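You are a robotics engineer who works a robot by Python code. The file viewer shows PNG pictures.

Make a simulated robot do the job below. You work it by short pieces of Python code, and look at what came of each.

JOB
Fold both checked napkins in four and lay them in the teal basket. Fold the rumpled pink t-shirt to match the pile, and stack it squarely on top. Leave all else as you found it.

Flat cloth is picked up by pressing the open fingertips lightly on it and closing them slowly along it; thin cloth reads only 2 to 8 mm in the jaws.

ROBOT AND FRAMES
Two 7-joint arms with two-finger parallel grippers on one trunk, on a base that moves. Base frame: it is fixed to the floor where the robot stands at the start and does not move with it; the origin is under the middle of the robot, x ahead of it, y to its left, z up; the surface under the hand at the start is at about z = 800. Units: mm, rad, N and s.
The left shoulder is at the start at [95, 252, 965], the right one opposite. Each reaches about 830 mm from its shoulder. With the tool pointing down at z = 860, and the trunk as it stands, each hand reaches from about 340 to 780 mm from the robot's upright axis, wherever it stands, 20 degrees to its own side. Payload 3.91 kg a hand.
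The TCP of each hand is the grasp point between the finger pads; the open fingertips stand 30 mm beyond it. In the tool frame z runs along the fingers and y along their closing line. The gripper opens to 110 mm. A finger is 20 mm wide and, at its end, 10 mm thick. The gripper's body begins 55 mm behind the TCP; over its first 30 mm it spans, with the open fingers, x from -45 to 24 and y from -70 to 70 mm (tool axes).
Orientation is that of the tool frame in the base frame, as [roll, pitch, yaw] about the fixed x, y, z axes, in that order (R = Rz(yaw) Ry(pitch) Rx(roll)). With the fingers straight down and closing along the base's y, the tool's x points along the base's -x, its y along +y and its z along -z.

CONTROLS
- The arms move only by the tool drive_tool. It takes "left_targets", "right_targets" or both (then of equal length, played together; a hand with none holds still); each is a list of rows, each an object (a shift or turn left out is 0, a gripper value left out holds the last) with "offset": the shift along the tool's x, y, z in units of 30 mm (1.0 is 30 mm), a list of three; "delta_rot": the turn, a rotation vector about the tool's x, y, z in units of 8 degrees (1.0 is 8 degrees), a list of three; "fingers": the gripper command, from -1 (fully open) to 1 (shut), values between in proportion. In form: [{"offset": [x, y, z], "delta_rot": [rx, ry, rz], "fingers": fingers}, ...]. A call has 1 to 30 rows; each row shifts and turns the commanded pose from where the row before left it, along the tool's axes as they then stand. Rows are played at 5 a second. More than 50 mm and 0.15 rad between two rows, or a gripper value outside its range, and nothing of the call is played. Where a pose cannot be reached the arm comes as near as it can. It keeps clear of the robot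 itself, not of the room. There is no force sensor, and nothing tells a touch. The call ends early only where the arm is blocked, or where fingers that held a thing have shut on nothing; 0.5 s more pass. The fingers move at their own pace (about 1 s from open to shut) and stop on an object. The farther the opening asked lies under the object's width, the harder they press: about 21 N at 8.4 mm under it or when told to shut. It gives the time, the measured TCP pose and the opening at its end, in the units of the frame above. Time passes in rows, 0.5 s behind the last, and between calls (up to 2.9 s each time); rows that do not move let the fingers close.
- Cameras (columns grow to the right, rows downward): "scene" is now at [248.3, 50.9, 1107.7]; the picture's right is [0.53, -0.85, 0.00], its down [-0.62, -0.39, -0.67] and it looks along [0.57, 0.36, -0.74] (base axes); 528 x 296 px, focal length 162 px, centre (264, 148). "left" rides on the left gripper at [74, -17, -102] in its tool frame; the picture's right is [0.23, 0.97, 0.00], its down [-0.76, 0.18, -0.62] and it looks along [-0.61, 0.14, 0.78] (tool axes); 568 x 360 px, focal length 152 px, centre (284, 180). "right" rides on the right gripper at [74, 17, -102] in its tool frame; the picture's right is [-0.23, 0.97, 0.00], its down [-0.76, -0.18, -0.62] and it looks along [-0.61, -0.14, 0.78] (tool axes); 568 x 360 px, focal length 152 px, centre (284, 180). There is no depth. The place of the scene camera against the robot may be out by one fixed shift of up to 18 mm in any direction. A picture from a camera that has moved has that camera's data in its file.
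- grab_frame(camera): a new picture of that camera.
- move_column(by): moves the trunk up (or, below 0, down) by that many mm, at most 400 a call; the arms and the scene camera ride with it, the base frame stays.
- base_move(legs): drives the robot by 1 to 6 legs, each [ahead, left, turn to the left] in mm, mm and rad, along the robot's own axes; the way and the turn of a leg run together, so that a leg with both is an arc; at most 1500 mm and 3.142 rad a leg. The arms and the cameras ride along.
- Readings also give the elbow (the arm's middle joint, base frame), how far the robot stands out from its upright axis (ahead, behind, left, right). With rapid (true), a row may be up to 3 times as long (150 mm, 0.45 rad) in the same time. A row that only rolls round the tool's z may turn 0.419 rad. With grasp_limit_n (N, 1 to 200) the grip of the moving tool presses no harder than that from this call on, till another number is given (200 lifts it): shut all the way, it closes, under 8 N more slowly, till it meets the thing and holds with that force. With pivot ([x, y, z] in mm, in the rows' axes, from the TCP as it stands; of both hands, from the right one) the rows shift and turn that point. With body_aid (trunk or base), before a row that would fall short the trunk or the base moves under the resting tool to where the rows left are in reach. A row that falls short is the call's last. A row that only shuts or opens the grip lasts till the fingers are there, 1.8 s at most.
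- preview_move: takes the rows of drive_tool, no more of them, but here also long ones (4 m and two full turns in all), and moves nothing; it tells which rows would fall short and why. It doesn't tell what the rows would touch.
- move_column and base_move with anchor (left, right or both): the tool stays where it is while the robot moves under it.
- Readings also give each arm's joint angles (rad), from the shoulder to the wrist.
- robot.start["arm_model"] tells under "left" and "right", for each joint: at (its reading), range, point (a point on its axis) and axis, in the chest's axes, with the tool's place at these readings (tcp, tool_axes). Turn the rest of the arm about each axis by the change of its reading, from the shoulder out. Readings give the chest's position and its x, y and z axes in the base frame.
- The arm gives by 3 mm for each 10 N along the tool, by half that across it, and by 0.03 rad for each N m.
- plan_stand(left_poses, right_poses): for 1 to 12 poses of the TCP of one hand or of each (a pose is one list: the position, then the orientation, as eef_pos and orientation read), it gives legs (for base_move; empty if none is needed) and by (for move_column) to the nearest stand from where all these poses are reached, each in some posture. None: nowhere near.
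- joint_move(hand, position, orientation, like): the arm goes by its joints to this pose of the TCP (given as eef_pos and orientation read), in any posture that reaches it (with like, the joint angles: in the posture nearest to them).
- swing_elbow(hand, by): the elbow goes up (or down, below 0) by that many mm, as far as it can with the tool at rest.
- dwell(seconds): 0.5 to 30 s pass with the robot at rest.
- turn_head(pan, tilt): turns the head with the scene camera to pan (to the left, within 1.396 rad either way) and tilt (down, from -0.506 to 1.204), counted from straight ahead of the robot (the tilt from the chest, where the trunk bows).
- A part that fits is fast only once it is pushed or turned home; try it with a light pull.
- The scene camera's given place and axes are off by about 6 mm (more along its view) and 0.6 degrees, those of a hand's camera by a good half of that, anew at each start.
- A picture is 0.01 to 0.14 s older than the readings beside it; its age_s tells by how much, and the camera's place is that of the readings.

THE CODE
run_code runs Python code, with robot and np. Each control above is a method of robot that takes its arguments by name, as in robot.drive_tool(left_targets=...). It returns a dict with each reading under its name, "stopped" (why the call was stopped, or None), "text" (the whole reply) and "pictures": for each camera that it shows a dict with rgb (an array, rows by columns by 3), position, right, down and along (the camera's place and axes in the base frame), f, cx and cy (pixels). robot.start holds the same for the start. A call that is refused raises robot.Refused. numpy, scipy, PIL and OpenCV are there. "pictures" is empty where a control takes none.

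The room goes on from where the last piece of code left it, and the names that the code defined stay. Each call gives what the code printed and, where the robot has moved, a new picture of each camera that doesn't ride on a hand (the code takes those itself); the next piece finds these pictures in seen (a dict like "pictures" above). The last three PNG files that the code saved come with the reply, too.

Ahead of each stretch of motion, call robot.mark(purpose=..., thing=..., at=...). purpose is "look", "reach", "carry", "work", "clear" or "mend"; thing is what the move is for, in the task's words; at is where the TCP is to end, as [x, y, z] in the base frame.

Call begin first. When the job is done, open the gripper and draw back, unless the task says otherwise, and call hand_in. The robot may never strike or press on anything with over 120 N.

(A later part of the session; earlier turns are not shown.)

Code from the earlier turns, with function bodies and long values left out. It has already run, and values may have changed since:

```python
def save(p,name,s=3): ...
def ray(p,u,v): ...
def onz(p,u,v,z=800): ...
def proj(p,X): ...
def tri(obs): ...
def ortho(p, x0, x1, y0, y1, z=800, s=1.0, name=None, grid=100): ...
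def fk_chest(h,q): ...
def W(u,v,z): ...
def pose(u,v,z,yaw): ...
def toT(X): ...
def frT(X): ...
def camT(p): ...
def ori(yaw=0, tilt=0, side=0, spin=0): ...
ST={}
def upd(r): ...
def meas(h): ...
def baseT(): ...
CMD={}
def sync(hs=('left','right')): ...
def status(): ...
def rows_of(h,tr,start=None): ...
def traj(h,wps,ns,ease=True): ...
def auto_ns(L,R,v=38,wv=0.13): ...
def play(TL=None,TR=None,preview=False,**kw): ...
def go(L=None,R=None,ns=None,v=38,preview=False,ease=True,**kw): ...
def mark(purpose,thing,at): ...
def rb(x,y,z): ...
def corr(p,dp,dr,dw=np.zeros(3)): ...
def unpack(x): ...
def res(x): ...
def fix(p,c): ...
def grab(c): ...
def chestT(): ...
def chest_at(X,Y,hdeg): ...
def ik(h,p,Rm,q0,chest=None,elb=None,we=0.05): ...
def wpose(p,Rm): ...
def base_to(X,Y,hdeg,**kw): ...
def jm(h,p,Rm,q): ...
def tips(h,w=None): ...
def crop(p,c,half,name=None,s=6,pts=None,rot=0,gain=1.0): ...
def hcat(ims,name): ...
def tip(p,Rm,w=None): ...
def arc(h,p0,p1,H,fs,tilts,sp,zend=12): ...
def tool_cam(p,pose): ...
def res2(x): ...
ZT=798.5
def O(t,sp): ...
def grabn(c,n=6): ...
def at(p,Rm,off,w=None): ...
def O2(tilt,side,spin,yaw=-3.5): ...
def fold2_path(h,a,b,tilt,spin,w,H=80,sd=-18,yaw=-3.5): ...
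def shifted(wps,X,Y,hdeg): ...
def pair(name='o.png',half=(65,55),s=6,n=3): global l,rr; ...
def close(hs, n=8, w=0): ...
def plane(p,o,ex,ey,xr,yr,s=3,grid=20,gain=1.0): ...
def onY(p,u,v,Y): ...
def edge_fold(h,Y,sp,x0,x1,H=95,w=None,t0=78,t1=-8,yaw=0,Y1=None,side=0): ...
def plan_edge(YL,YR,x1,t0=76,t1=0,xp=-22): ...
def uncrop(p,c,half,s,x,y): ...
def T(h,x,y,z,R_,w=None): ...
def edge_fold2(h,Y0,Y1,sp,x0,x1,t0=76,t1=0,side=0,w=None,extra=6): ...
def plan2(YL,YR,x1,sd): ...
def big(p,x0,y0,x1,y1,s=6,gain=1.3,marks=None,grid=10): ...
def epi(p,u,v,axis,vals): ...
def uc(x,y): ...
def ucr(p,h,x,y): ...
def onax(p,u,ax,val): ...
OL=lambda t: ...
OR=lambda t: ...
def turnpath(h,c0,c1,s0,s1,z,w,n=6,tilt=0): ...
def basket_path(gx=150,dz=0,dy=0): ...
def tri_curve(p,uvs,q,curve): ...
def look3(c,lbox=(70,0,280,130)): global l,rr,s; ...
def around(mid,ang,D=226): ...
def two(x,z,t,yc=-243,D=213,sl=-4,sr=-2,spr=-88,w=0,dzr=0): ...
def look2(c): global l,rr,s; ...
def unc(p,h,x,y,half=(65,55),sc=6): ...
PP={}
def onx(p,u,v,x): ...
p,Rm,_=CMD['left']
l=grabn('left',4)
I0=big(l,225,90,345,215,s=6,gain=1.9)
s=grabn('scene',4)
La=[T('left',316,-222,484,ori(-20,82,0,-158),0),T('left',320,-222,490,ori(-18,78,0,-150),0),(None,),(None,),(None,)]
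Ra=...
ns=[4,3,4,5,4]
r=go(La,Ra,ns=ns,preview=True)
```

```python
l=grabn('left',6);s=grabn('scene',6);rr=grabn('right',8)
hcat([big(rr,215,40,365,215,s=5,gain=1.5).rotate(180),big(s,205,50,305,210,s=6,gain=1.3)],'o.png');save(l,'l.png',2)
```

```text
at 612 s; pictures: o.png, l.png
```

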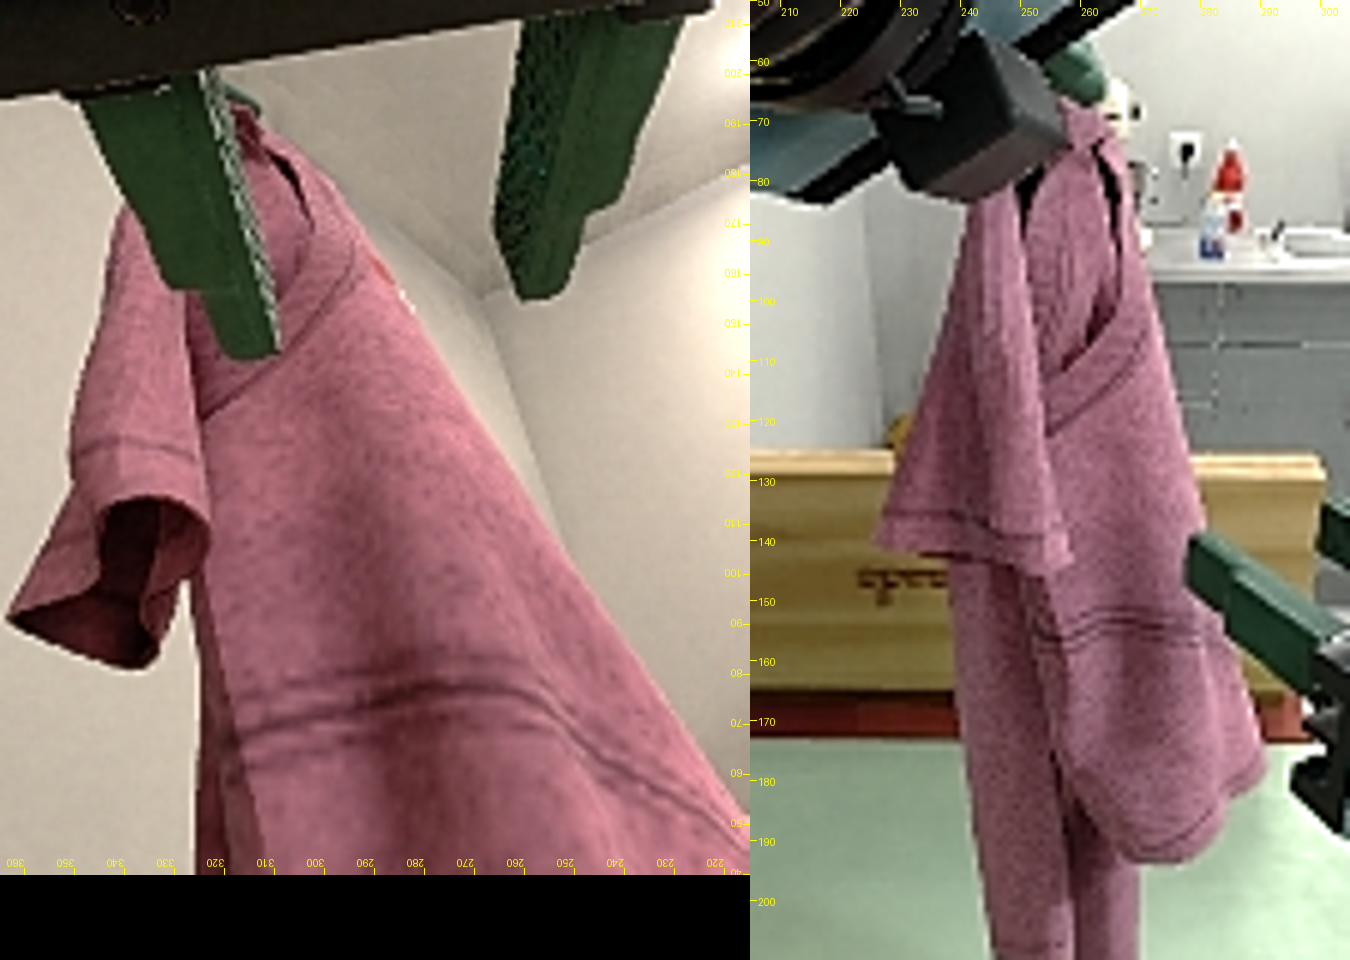

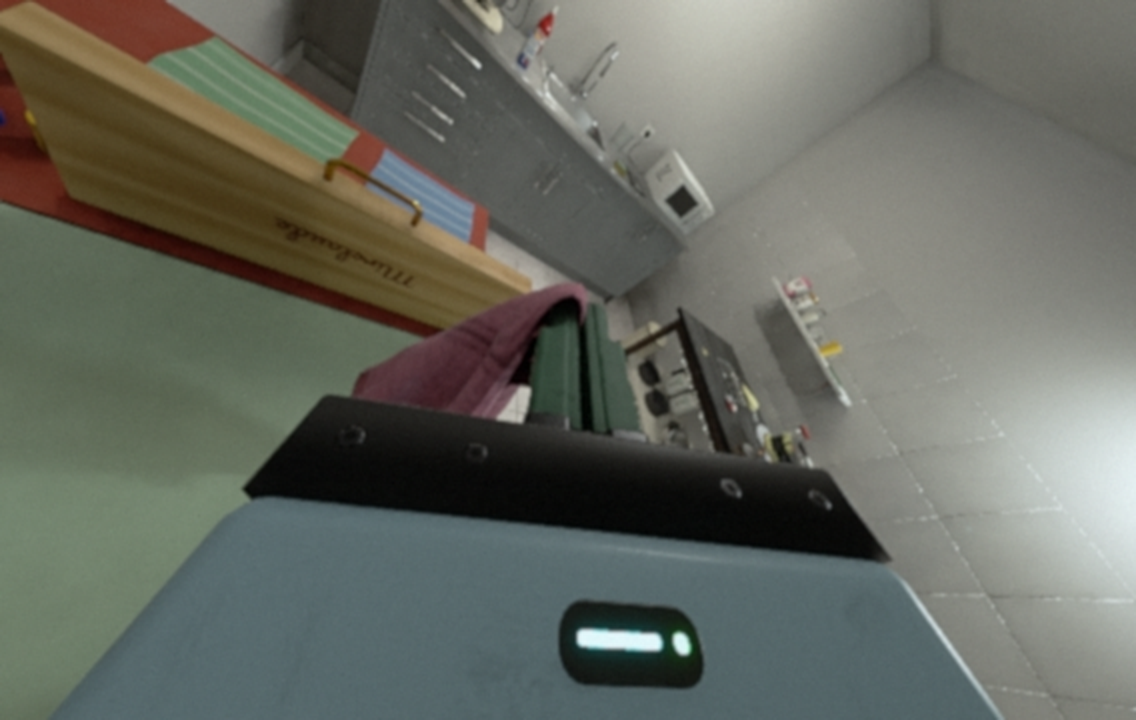

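```python
La=[T('left',325,-205,500,ori(-8,86,0,-198),0)]
r=go(La,None,ns=[8],preview=True)
if 'every row' in r['text']:
    go(La,None,ns=[8]);status()
```

```text
PREVIEW every row is in reach
left tcp [ 295.3 -200.9 1299.8] cmd-meas [ 0.1  0.  -0.3] dang 0.002 w 2.5 elb [  77.  128. 1260.] q [ 2.52  0.43 -1.46  1.93  0.59 -1.43 -2.02]
right tcp [ 233.8 -304.4 1152.8] cmd-meas [ 2.2 -0.6 -0.9] dang 0.005 w 46.3 elb [  15. -516.  865.] q [ 1.12  0.12 -0.42  2.4   0.22 -1.28  0.28]
base [-270. -238.] 0.0 out [600.0, 300.0, 430.0, 350.0] chest [-220. -237. 1128.] t 614.2
at 614 s; pictures: scene
```

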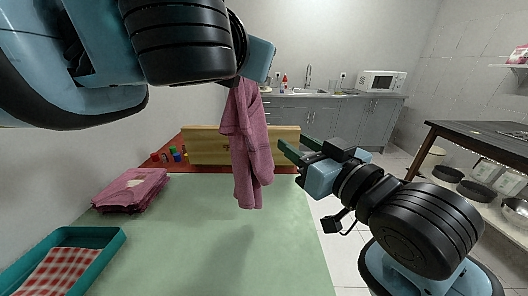

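```python
def lookS():
    global l,s,rr
    l=grabn('left',4);s=grabn('scene',6);rr=grabn('right',8)
    hcat([big(rr,225,40,385,215,s=5,gain=1.5).rotate(180),big(s,205,50,305,210,s=6,gain=1.3)],'o.png')
lookS()
```

```text
at 615 s; pictures: o.png
```

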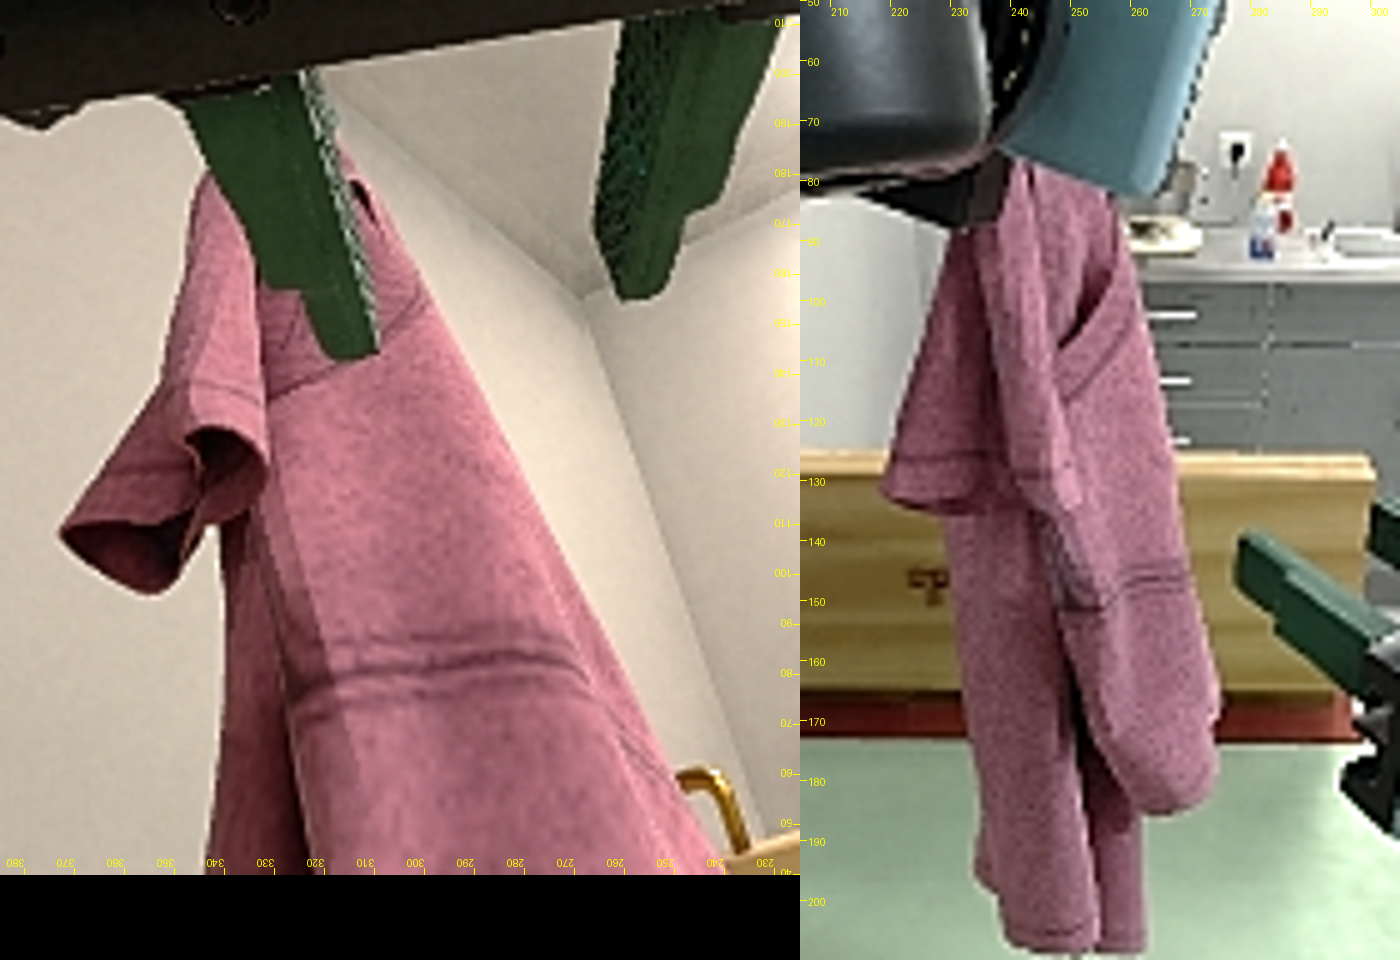

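```python
hcat([big(rr,300,60,380,160,s=9,gain=1.7,grid=5).rotate(180),big(s,225,95,265,160,s=14,gain=1.5,grid=5)],'o.png')
for nm,obs in [('armhole2',[(rr,324,77),(s,250,151.5)]),('cuffcornerL',[(rr,373,108),(s,218.5,131.5)]),('cufftop',[(rr,343,129.5),(s,244,135)]),('cuffR',[(rr,331.5,121),(s,252,137)]),('collarseam vis',[(rr,331,134),(s,249,116.5)])]:
    X,e=tri(obs);PP[nm]=X;print(nm,(X-[0,0,ZT]).round(1),e)
```

```text
armhole2 [ 297.4 -204.8  308.5] [array([-0.3,  0.3]), array([-0.1,  0.1])]
cuffcornerL [ 279.6 -139.2  364.6] [array([-2.1,  1.9]), array([-0.9,  1.2])]
cufftop [ 271.2 -198.2  365.3] [array([ 1.6, -1.5]), array([ 0.8, -0.8])]
cuffR [ 280.7 -211.5  353.9] [array([-0.6,  0.6]), array([-0.3,  0.3])]
collarseam vis [ 302.4 -199.4  388.1] [array([-3.8,  4.1]), array([-2.6,  2.4])]
at 615 s; pictures: o.png
```

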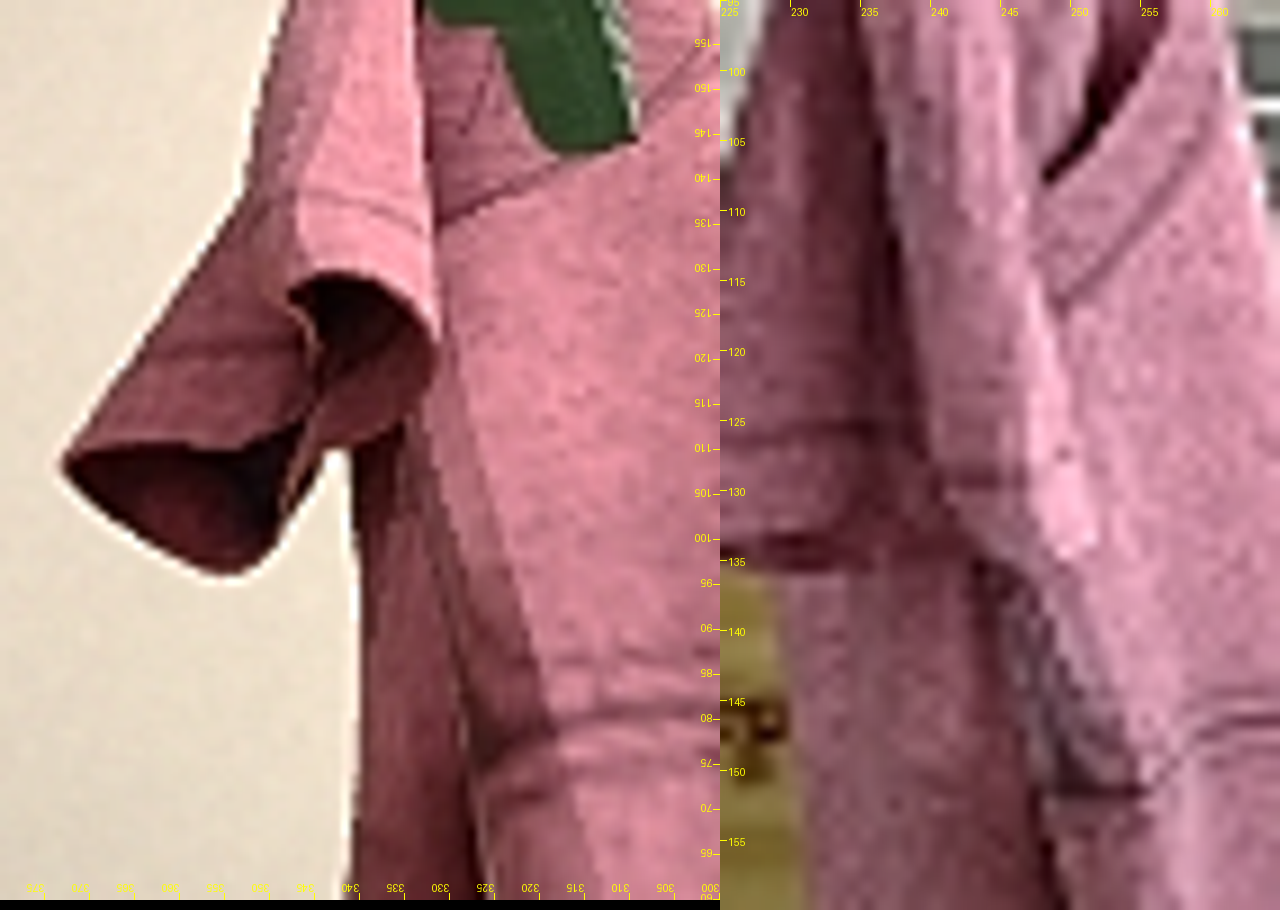

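```python
mark('work','rumpled pink t-shirt',[310,-200,ZT+560])
r=upd(robot.move_column(by=115));print(r['stopped']);sync();status()
La=[T('left',325,-200,535,ori(14,34,0,-184),0)]
Ra=[T('right',255,-300,395,ori(30,90,0,0),46)]
r=go(La,Ra,ns=[9],preview=True)
if 'every row' in r['text']:
    go(La,Ra,ns=[9]);status()
```

```text
None
left tcp [ 297.3 -201.4 1412.3] cmd-meas [0. 0. 0.] dang 0.000 w 2.5 elb [  45.  118. 1354.] q [ 2.11  0.4  -1.41  1.79  0.5  -1.34 -2.11]
right tcp [ 236.  -304.5 1265.2] cmd-meas [0. 0. 0.] dang 0.000 w 46.3 elb [ -29. -533.  999.] q [ 0.86  0.17 -0.42  2.24  0.26 -1.12  0.28]
base [-270. -238.] 0.0 out [600.0, 280.0, 420.0, 360.0] chest [-271. -237. 1248.] t 617.4
PREVIEW every row is in reach
left tcp [ 306.5 -204.5 1359.3] cmd-meas [ 2.3  0.4 -2. ] dang 0.001 w 2.5 elb [  55.   -0. 1372.] q [ 2.13  0.04 -1.23  1.04  1.13 -1.84 -2.09]
right tcp [ 227.8 -314.8 1198.4] cmd-meas [ 1.2 -0.2 -2.5] dang 0.003 w 46.3 elb [ -79. -555.  966.] q [ 0.67  0.24 -0.43  2.26  0.24 -0.98  0.26]
base [-270. -238.] 0.0 out [600.0, 280.0, 320.0, 380.0] chest [-272. -237. 1248.] t 619.8
at 620 s; pictures: scene
```

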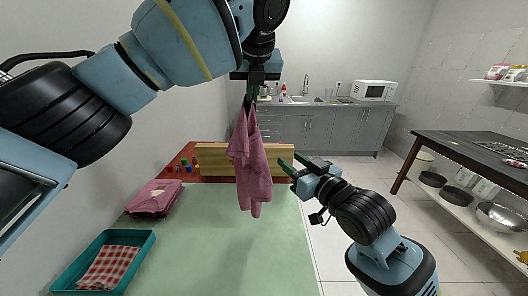

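```python
l=grabn('left',4);s=grabn('scene',6);rr=grabn('right',8)
v=proj(s,[320,-200,ZT+400])[0];print(v)
hcat([big(rr,225,40,385,215,s=5,gain=1.5).rotate(180),big(s,int(v[0])-50,int(v[1])-75,int(v[0])+50,int(v[1])+85,s=6,gain=1.3)],'o.png')
```

```text
[251.47414386 146.76416353]
at 621 s; pictures: o.png
```

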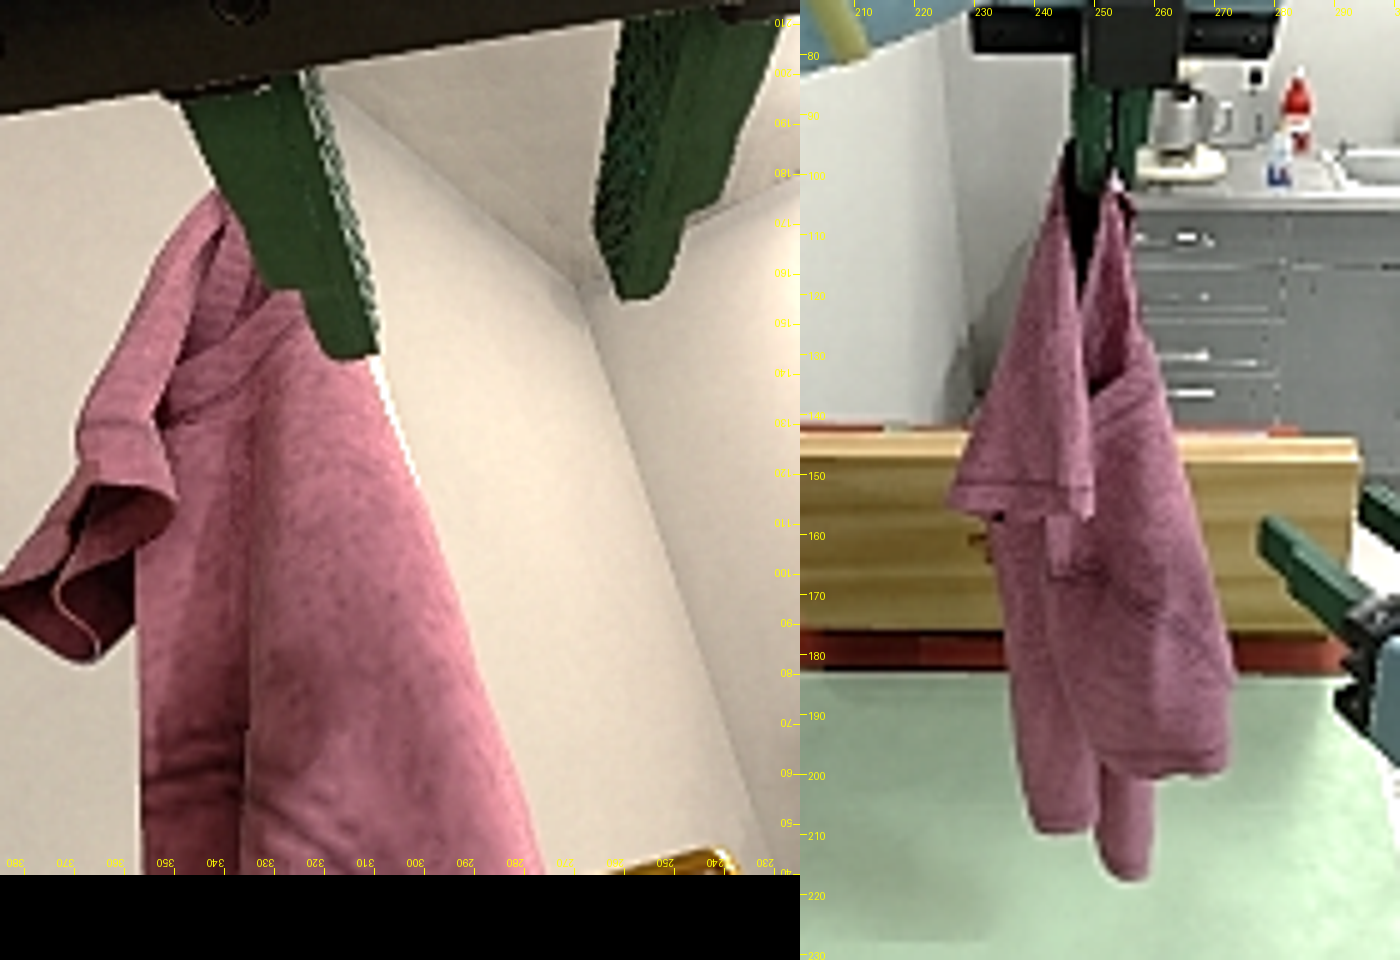

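```python
hcat([big(rr,310,45,390,160,s=8,gain=1.8,grid=5).rotate(180),big(s,222,120,272,185,s=14,gain=1.6,grid=5)],'o.png')
for nm,obs in [('armhole2',[(rr,356,59),(s,244,166.5)]),('armhole crease',[(rr,335.5,68),(s,253,166)]),('cuffR',[(rr,349.5,114),(s,250,156.5)]),('cufftop',[(rr,367,118),(s,244.5,157)]),('collarseam vis',[(rr,352,130),(s,249.5,143)])]:
    X,e=tri(obs);PP[nm]=X;print(nm,(X-[0,0,ZT]).round(1),e)
```

```text
armhole2 [ 284.2 -175.7  346. ] [array([-2.9,  3.5]), array([-0.7,  1.1])]
armhole crease [ 286.8 -203.7  347.5] [array([-2.2,  2.7]), array([-0.6,  0.8])]
cuffR [ 267.7 -198.6  395.5] [array([-0.7,  0.7]), array([-0.3,  0.3])]
cufftop [ 253.  -185.   402.9] [array([-0.6,  0.6]), array([-0.2,  0.2])]
collarseam vis [ 276.5 -191.8  427.4] [array([-5.5,  5.1]), array([-2.3,  2.4])]
at 621 s; pictures: o.png
```

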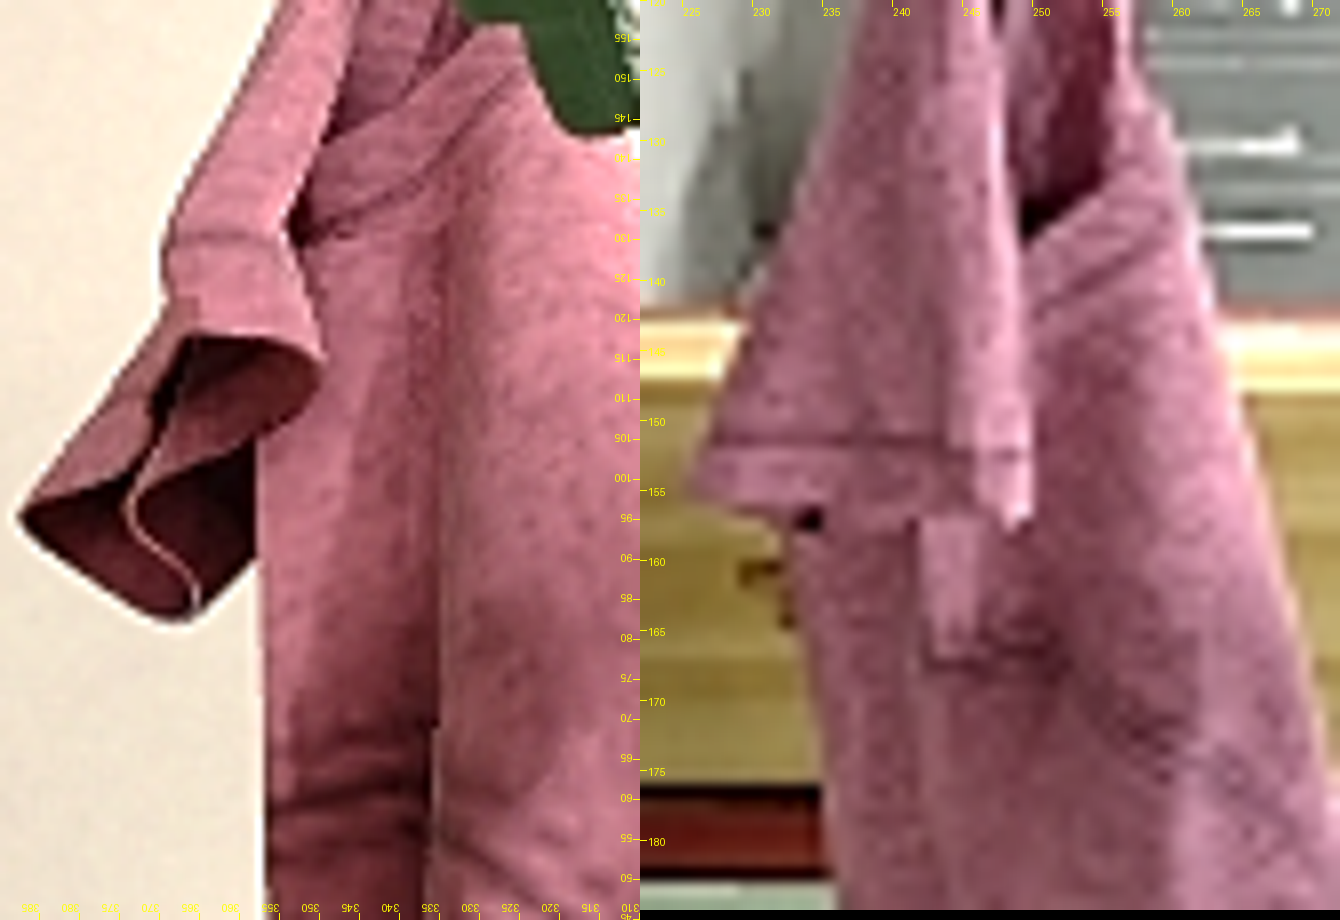

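```python
La=[T('left',330,-205,535,ori(14,28,0,-104),0)]
Ra=[T('right',245,-275,372,ori(24,90,0,0),44)]
r=go(La,Ra,ns=[11],preview=True)
if 'every row' in r['text']:
    go(La,Ra,ns=[11]);status()
```

```text
PREVIEW every row is in reach
left tcp [ 314.8 -209.5 1361.5] cmd-meas [ 1.6  1.1 -2.6] dang 0.004 w 2.5 elb [  55.  -34. 1367.] q [ 2.11 -0.07 -1.08  0.82  1.03 -1.91 -0.83]
right tcp [ 216.5 -287.6 1175.6] cmd-meas [ 1.1  0.4 -2.7] dang 0.004 w 43.3 elb [-105. -507.  944.] q [ 0.57  0.1  -0.51  2.26 -0.04 -0.99  0.28]
base [-270. -238.] 0.0 out [610.0, 280.0, 310.0, 340.0] chest [-272. -237. 1248.] t 624.1
at 624 s; pictures: scene
```

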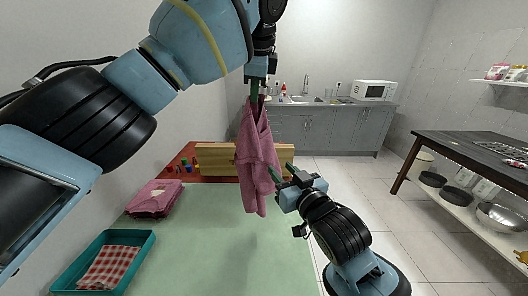

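```python
def lookS(c=[320,-205,ZT+400]):
    global l,s,rr
    l=grabn('left',4);s=grabn('scene',6);rr=grabn('right',8)
    v=proj(s,c)[0]
    hcat([big(rr,225,40,385,215,s=5,gain=1.6).rotate(180),big(s,int(v[0])-40,int(v[1])-60,int(v[0])+40,int(v[1])+60,s=8,gain=1.4)],'o.png')
lookS();save(l,'l.png',2)
```

```text
at 625 s; pictures: o.png, l.png
```

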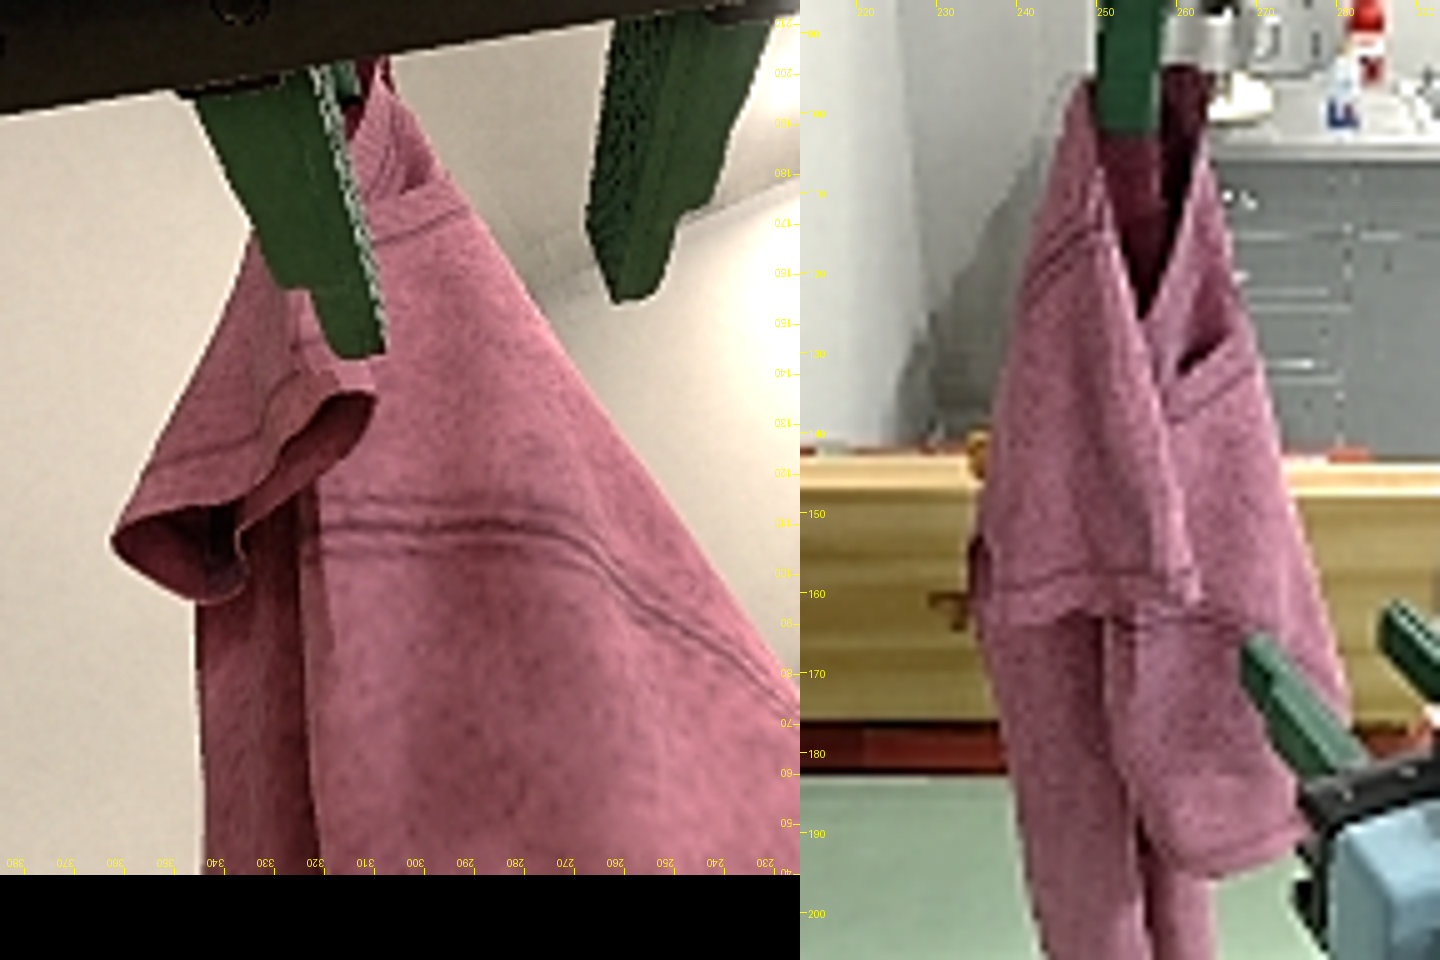

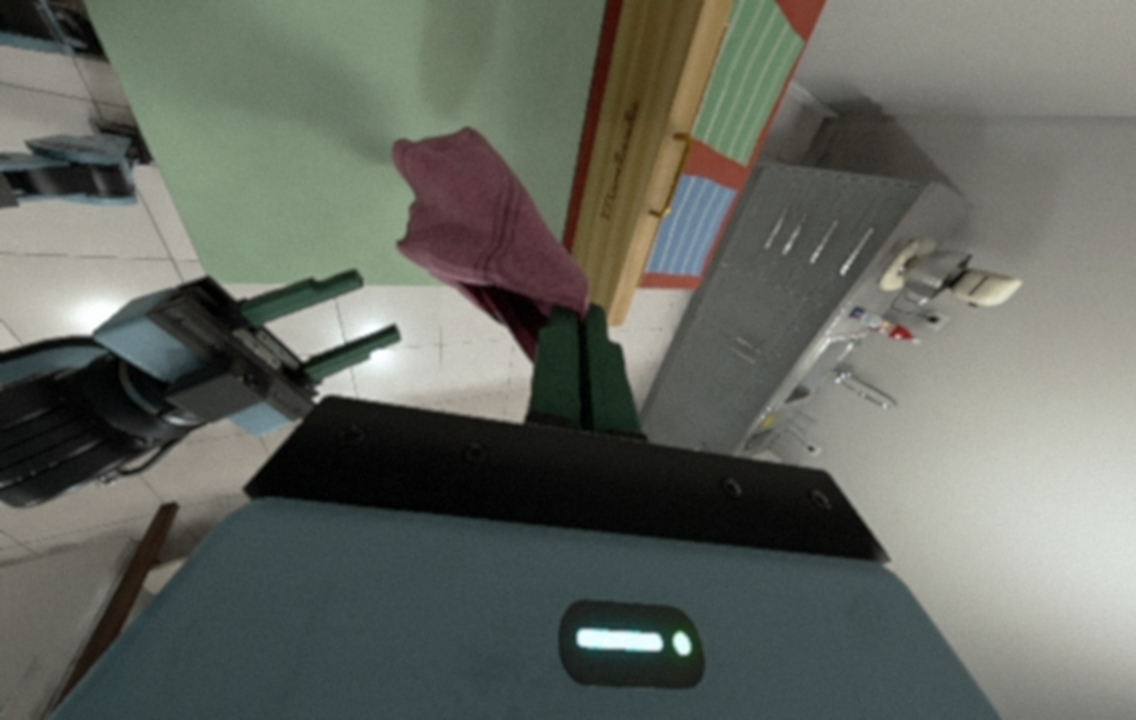

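```python
for z,x,y,t in [(440,270,-200,20),(420,270,-200,18),(420,290,-190,16),(390,280,-200,14)]:
    La=[T('left',(330+x)/2,y,(535+z)/2-15,ori(40,26,0,-98),0),T('left',x,y,z,ori(78,t,0,-85),0)]
    Ra=[T('right',205,-290,320,ori(22,88,0,0),44),T('right',175,-262,z-170,ori(18,88,0,0),44)]
    print(z,x,y,t);r=go(La,Ra,ns=[6,7],preview=True)
    q,e,el=ik('left',La[-1][0],La[-1][1],np.array(ST['left_joint angles']));print(e,q.round(2))
    q,e,el=ik('right',Ra[-1][0],Ra[-1][1],np.array(ST['right_joint angles']));print(e,q.round(2),el.round())
```

```text
440 270 -200 20
PREVIEW every row is in reach
0.014103347373800854 [ 2.17 -0.13 -1.63  0.76  1.63 -2.    0.69]
0.0072231392430827665 [ 0.15  0.03 -0.62  2.3  -0.46 -0.76  0.35] [-244. -481.  910.]
420 270 -200 18
PREVIEW every row is in reach
0.013914792126274543 [ 2.1  -0.08 -1.53  0.83  1.56 -2.    0.74]
0.0082496950329328 [ 0.1   0.02 -0.6   2.26 -0.47 -0.68  0.35] [-260. -479.  910.]
420 290 -190 16
PREVIEW every row is in reach
0.014290602937761195 [ 2.07 -0.1  -1.47  0.71  1.47 -2.    0.64]
0.0082496950329328 [ 0.1   0.02 -0.6   2.26 -0.47 -0.68  0.35] [-260. -479.  910.]
390 280 -200 14
PREVIEW every row is in reach
0.014218653772199316 [ 1.98 -0.05 -1.38  0.86  1.41 -2.    0.75]
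0.009829098722695282 [ 0.03 -0.   -0.56  2.2  -0.48 -0.55  0.33] [-282. -472.  912.]
at 625 s; pictures: scene
```

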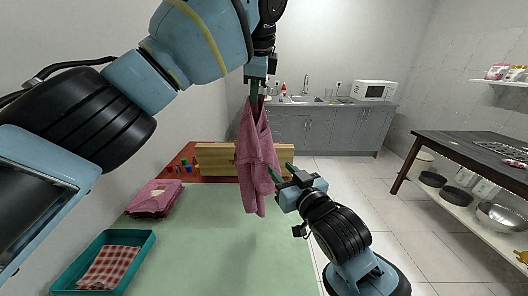

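```python
La=[T('left',300,-200,475,ori(42,26,0,-98),0),T('left',270,-200,442,ori(82,20,0,-85),0)]
Ra=[T('right',195,-300,325,ori(22,88,0,0),44),T('right',160,-275,280,ori(20,88,0,0),44)]
r=go(La,Ra,ns=[6,7],preview=True)
if 'every row' in r['text']:
    go(La,Ra,ns=[6,7]);status()
```

```text
PREVIEW every row is in reach
left tcp [ 267.2 -211.3 1270.5] cmd-meas [ 1.3  1.2 -2.9] dang 0.003 w 2.5 elb [  41.  -68. 1379.] q [ 2.21 -0.16 -1.74  0.69  1.74 -1.98  0.72]
right tcp [ 131.4 -285.2 1084.5] cmd-meas [ 0.4 -0.  -2.6] dang 0.006 w 43.3 elb [-249. -500.  911.] q [ 0.13  0.09 -0.61  2.39 -0.39 -0.79  0.32]
base [-270. -238.] 0.0 out [580.0, 280.0, 320.0, 340.0] chest [-272. -237. 1249.] t 628.3
at 628 s; pictures: scene
```

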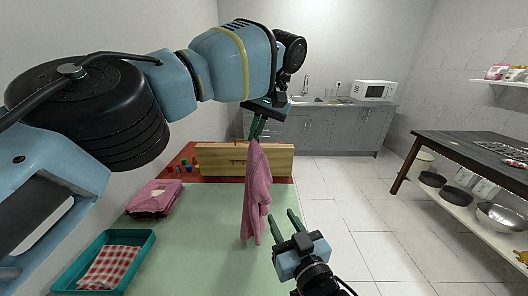

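```python
lookS([270,-205,ZT+300])
```

```text
at 630 s; pictures: o.png
```

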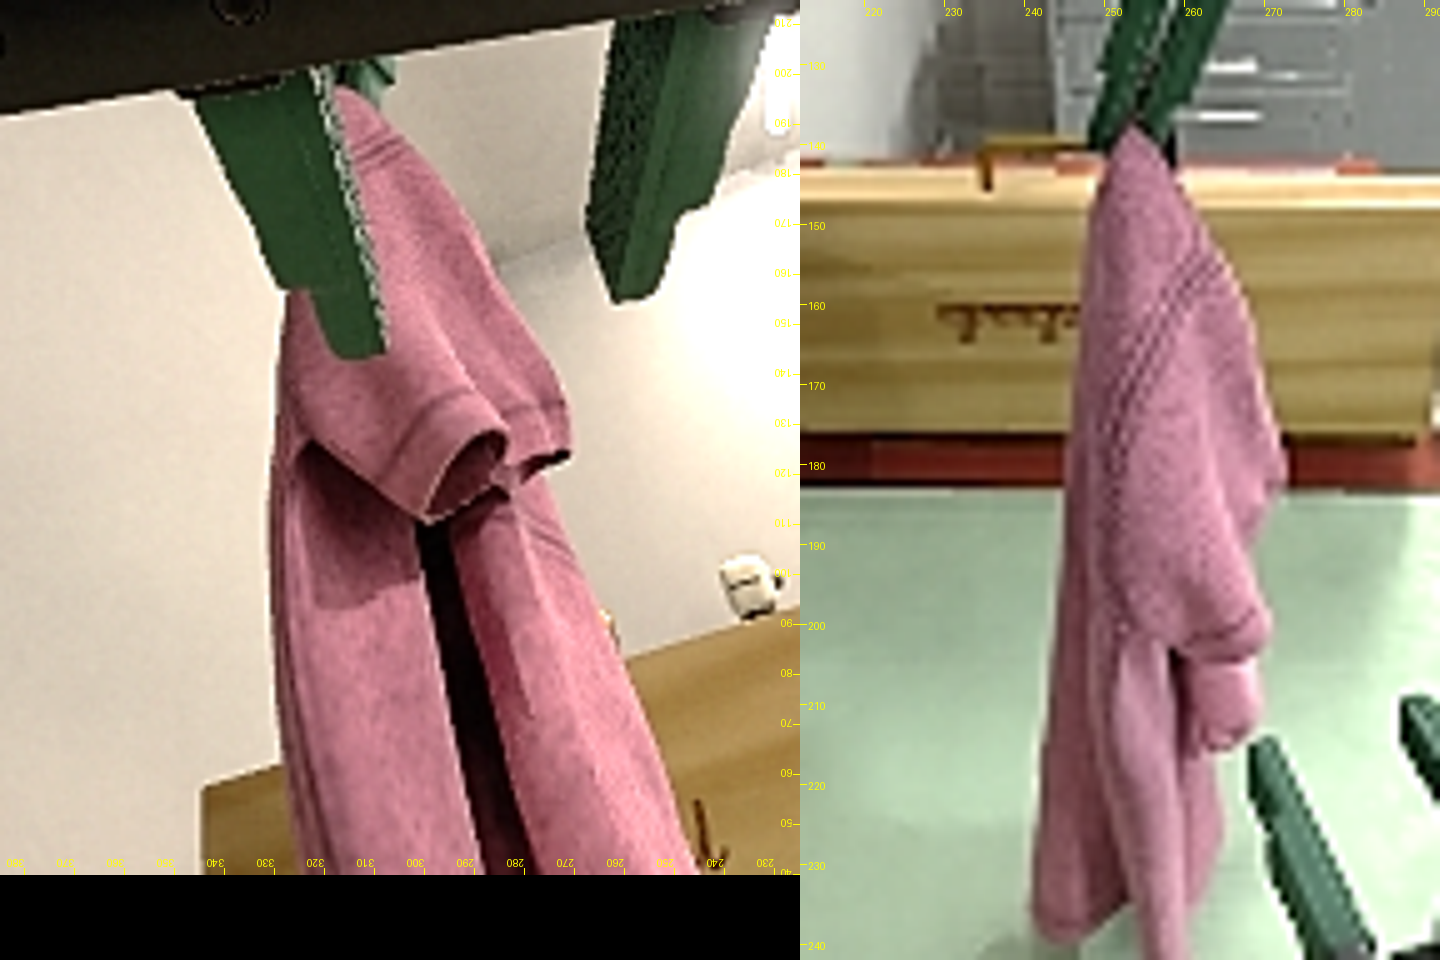

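```python
rA,sA=rr,s
hcat([big(rr,255,60,335,150,s=10,gain=1.8,grid=5).rotate(180),big(s,240,175,280,230,s=16,gain=1.5,grid=5,marks=epi(rr,287,106,0,[230,250,270,290,310]))],'o.png')
for nm,obs in [('cuff1low',[(rr,299,110),(s,260,203)]),('cuff1near',[(rr,285,128),(s,269,203)]),('cuff1top',[(rr,271,124),(s,272.5,181)])]:
    X,e=tri(obs);PP[nm]=X;print(nm,(X-[0,0,ZT]).round(1),e)
print([(m[0]-[0,0,ZT]).round() for m in epi(rr,287,106,0,[230,250,270,290,310])])
save(l,'l.png',2)
```

```text
cuff1low [ 221.8 -228.9  261.7] [array([ 0.3, -0.2]), array([ 0.1, -0.1])]
cuff1near [ 210.6 -255.5  274. ] [array([ 0.4, -0.2]), array([ 0.2, -0.1])]
cuff1top [ 290.  -262.3  287. ] [array([-3.1,  1.8]), array([-1.8,  0.5])]
[array([ 230., -242.,  254.]), array([ 250., -235.,  258.]), array([ 270., -228.,  262.]), array([ 290., -222.,  266.]), array([ 310., -215.,  271.])]
at 630 s; pictures: o.png, l.png
```

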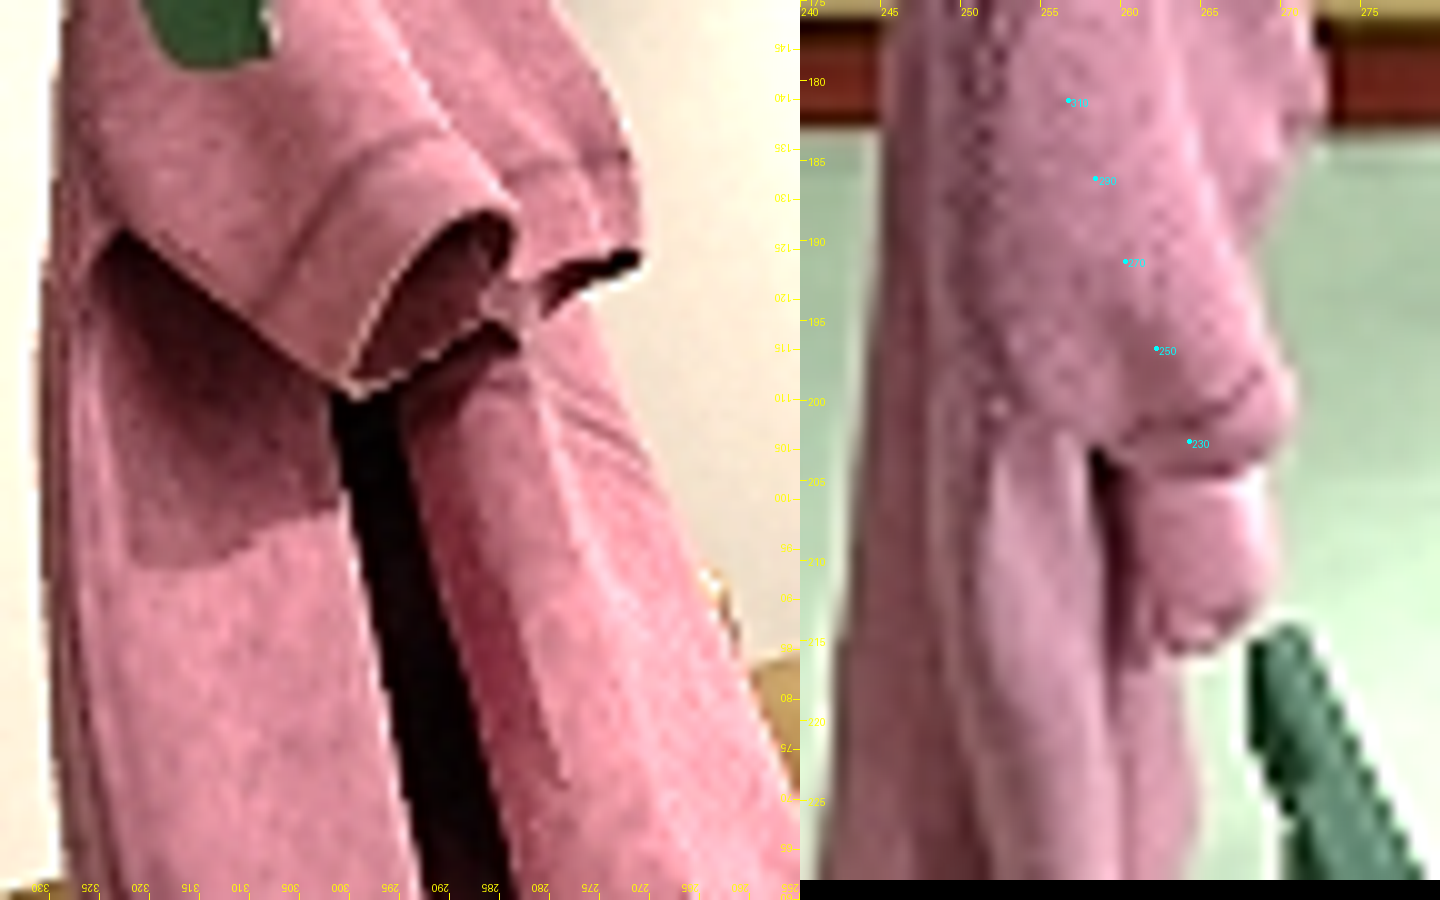

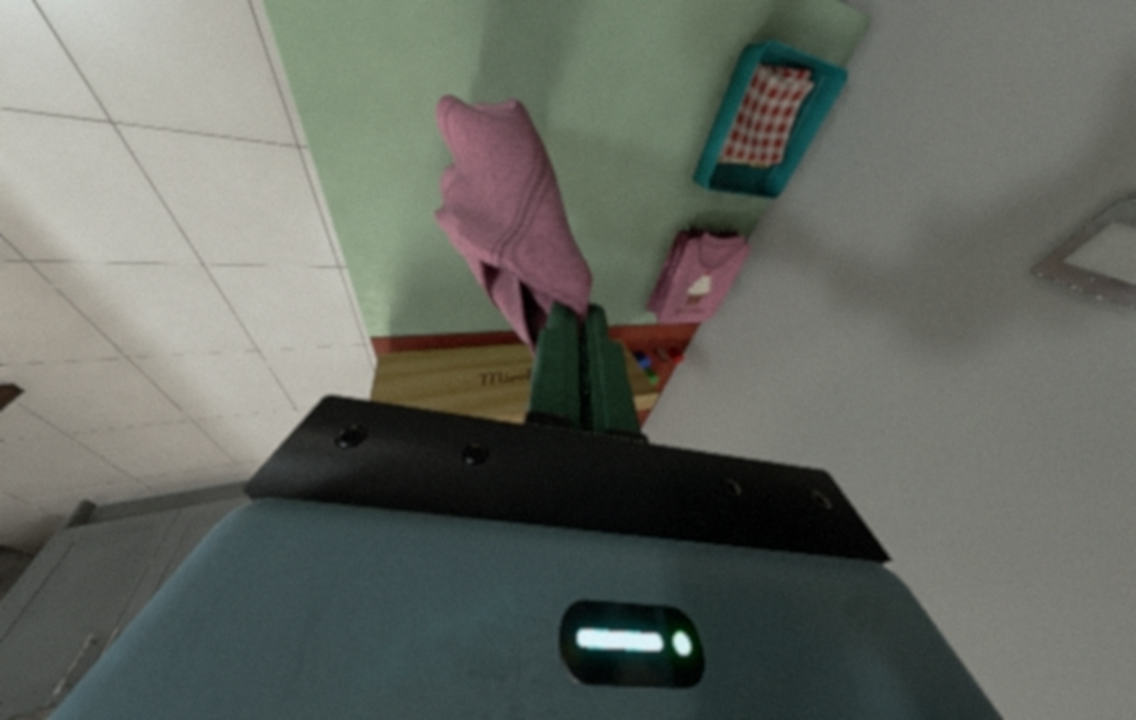

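```python
print(onz(s,264,214,ZT+181).round())
Ra=[T('right',195,-262,240,ori(18,102,0,0),40),T('right',232,-247,232,ori(17,116,0,0),38)]
r=go(None,Ra,ns=[3,3],preview=True)
if 'every row' in r['text']:
    mark('reach','rumpled pink t-shirt',[270,-230,ZT+310])
    go(None,Ra,ns=[3,3]);status()
    rr=grabn('right',10);s=grabn('scene',6);rB=rr
    big(rr,235,70,345,215,s=8,gain=2.2,marks=epi(rA,287,106,0,[250,270,290,310])).save('o.png')
```

```text
[ 248. -241.  980.]
PREVIEW every row is in reach
left tcp [ 266.9 -210.9 1269.7] cmd-meas [ 1.7  0.7 -2.1] dang 0.003 w 2.5 elb [  42.  -66. 1378.] q [ 2.21 -0.16 -1.74  0.7   1.75 -1.98  0.73]
right tcp [ 205.7 -254.8 1021.9] cmd-meas [ 0.6 -0.  -2.2] dang 0.005 w 37.3 elb [-172. -526.  922.] q [ 0.38  0.18 -0.8   1.72 -1.95 -0.58  2.04]
base [-270. -238.] 0.0 out [580.0, 280.0, 320.0, 360.0] chest [-272. -237. 1249.] t 632.8
at 633 s; pictures: scene, o.png
```

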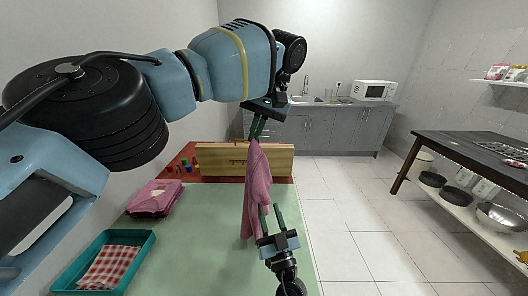

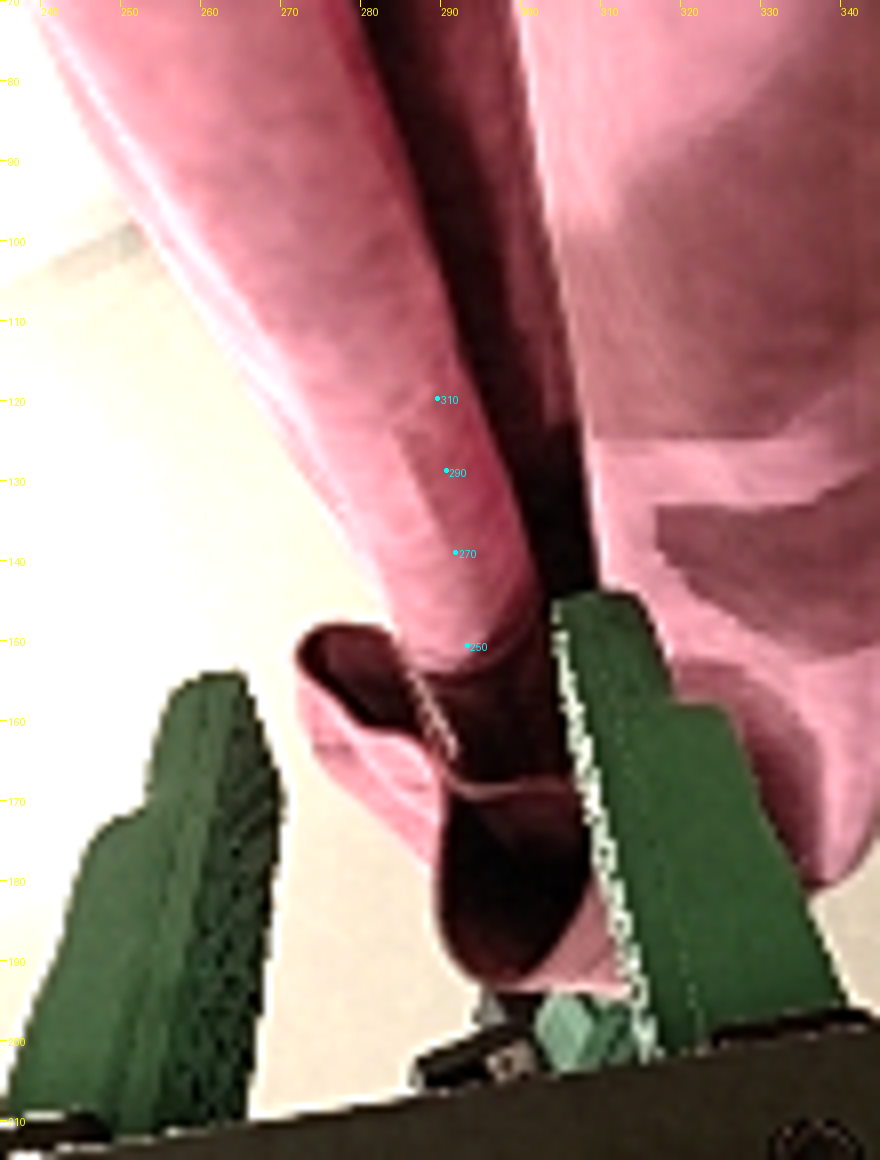

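```python
Ra=[T('right',270,-233,242,ori(14,114,0,0),34),T('right',272,-234,250,ori(14,112,0,0),16)]
r=go(None,Ra,ns=[4,3],preview=True)
if 'every row' in r['text']:
    go(None,Ra,ns=[4,3]);status()
    rr=grabn('right',8);s=grabn('scene',6)
    hcat([big(rr,235,70,345,215,s=7,gain=1.8),big(s,230,150,290,235,s=11,gain=1.5)],'o.png')
```

```text
PREVIEW every row is in reach
left tcp [ 266.9 -211.2 1269.7] cmd-meas [ 1.7  1.  -2.1] dang 0.003 w 2.5 elb [  42.  -66. 1378.] q [ 2.21 -0.16 -1.74  0.7   1.75 -1.98  0.73]
right tcp [ 244.5 -241.1 1041.7] cmd-meas [ 0.5  0.4 -2. ] dang 0.008 w 15.4 elb [-160. -479.  923.] q [ 0.41  0.03 -0.68  1.68 -1.8  -0.46  1.81]
base [-270. -238.] 0.0 out [580.0, 280.0, 320.0, 320.0] chest [-272. -237. 1249.] t 635.2
at 636 s; pictures: scene, o.png
```

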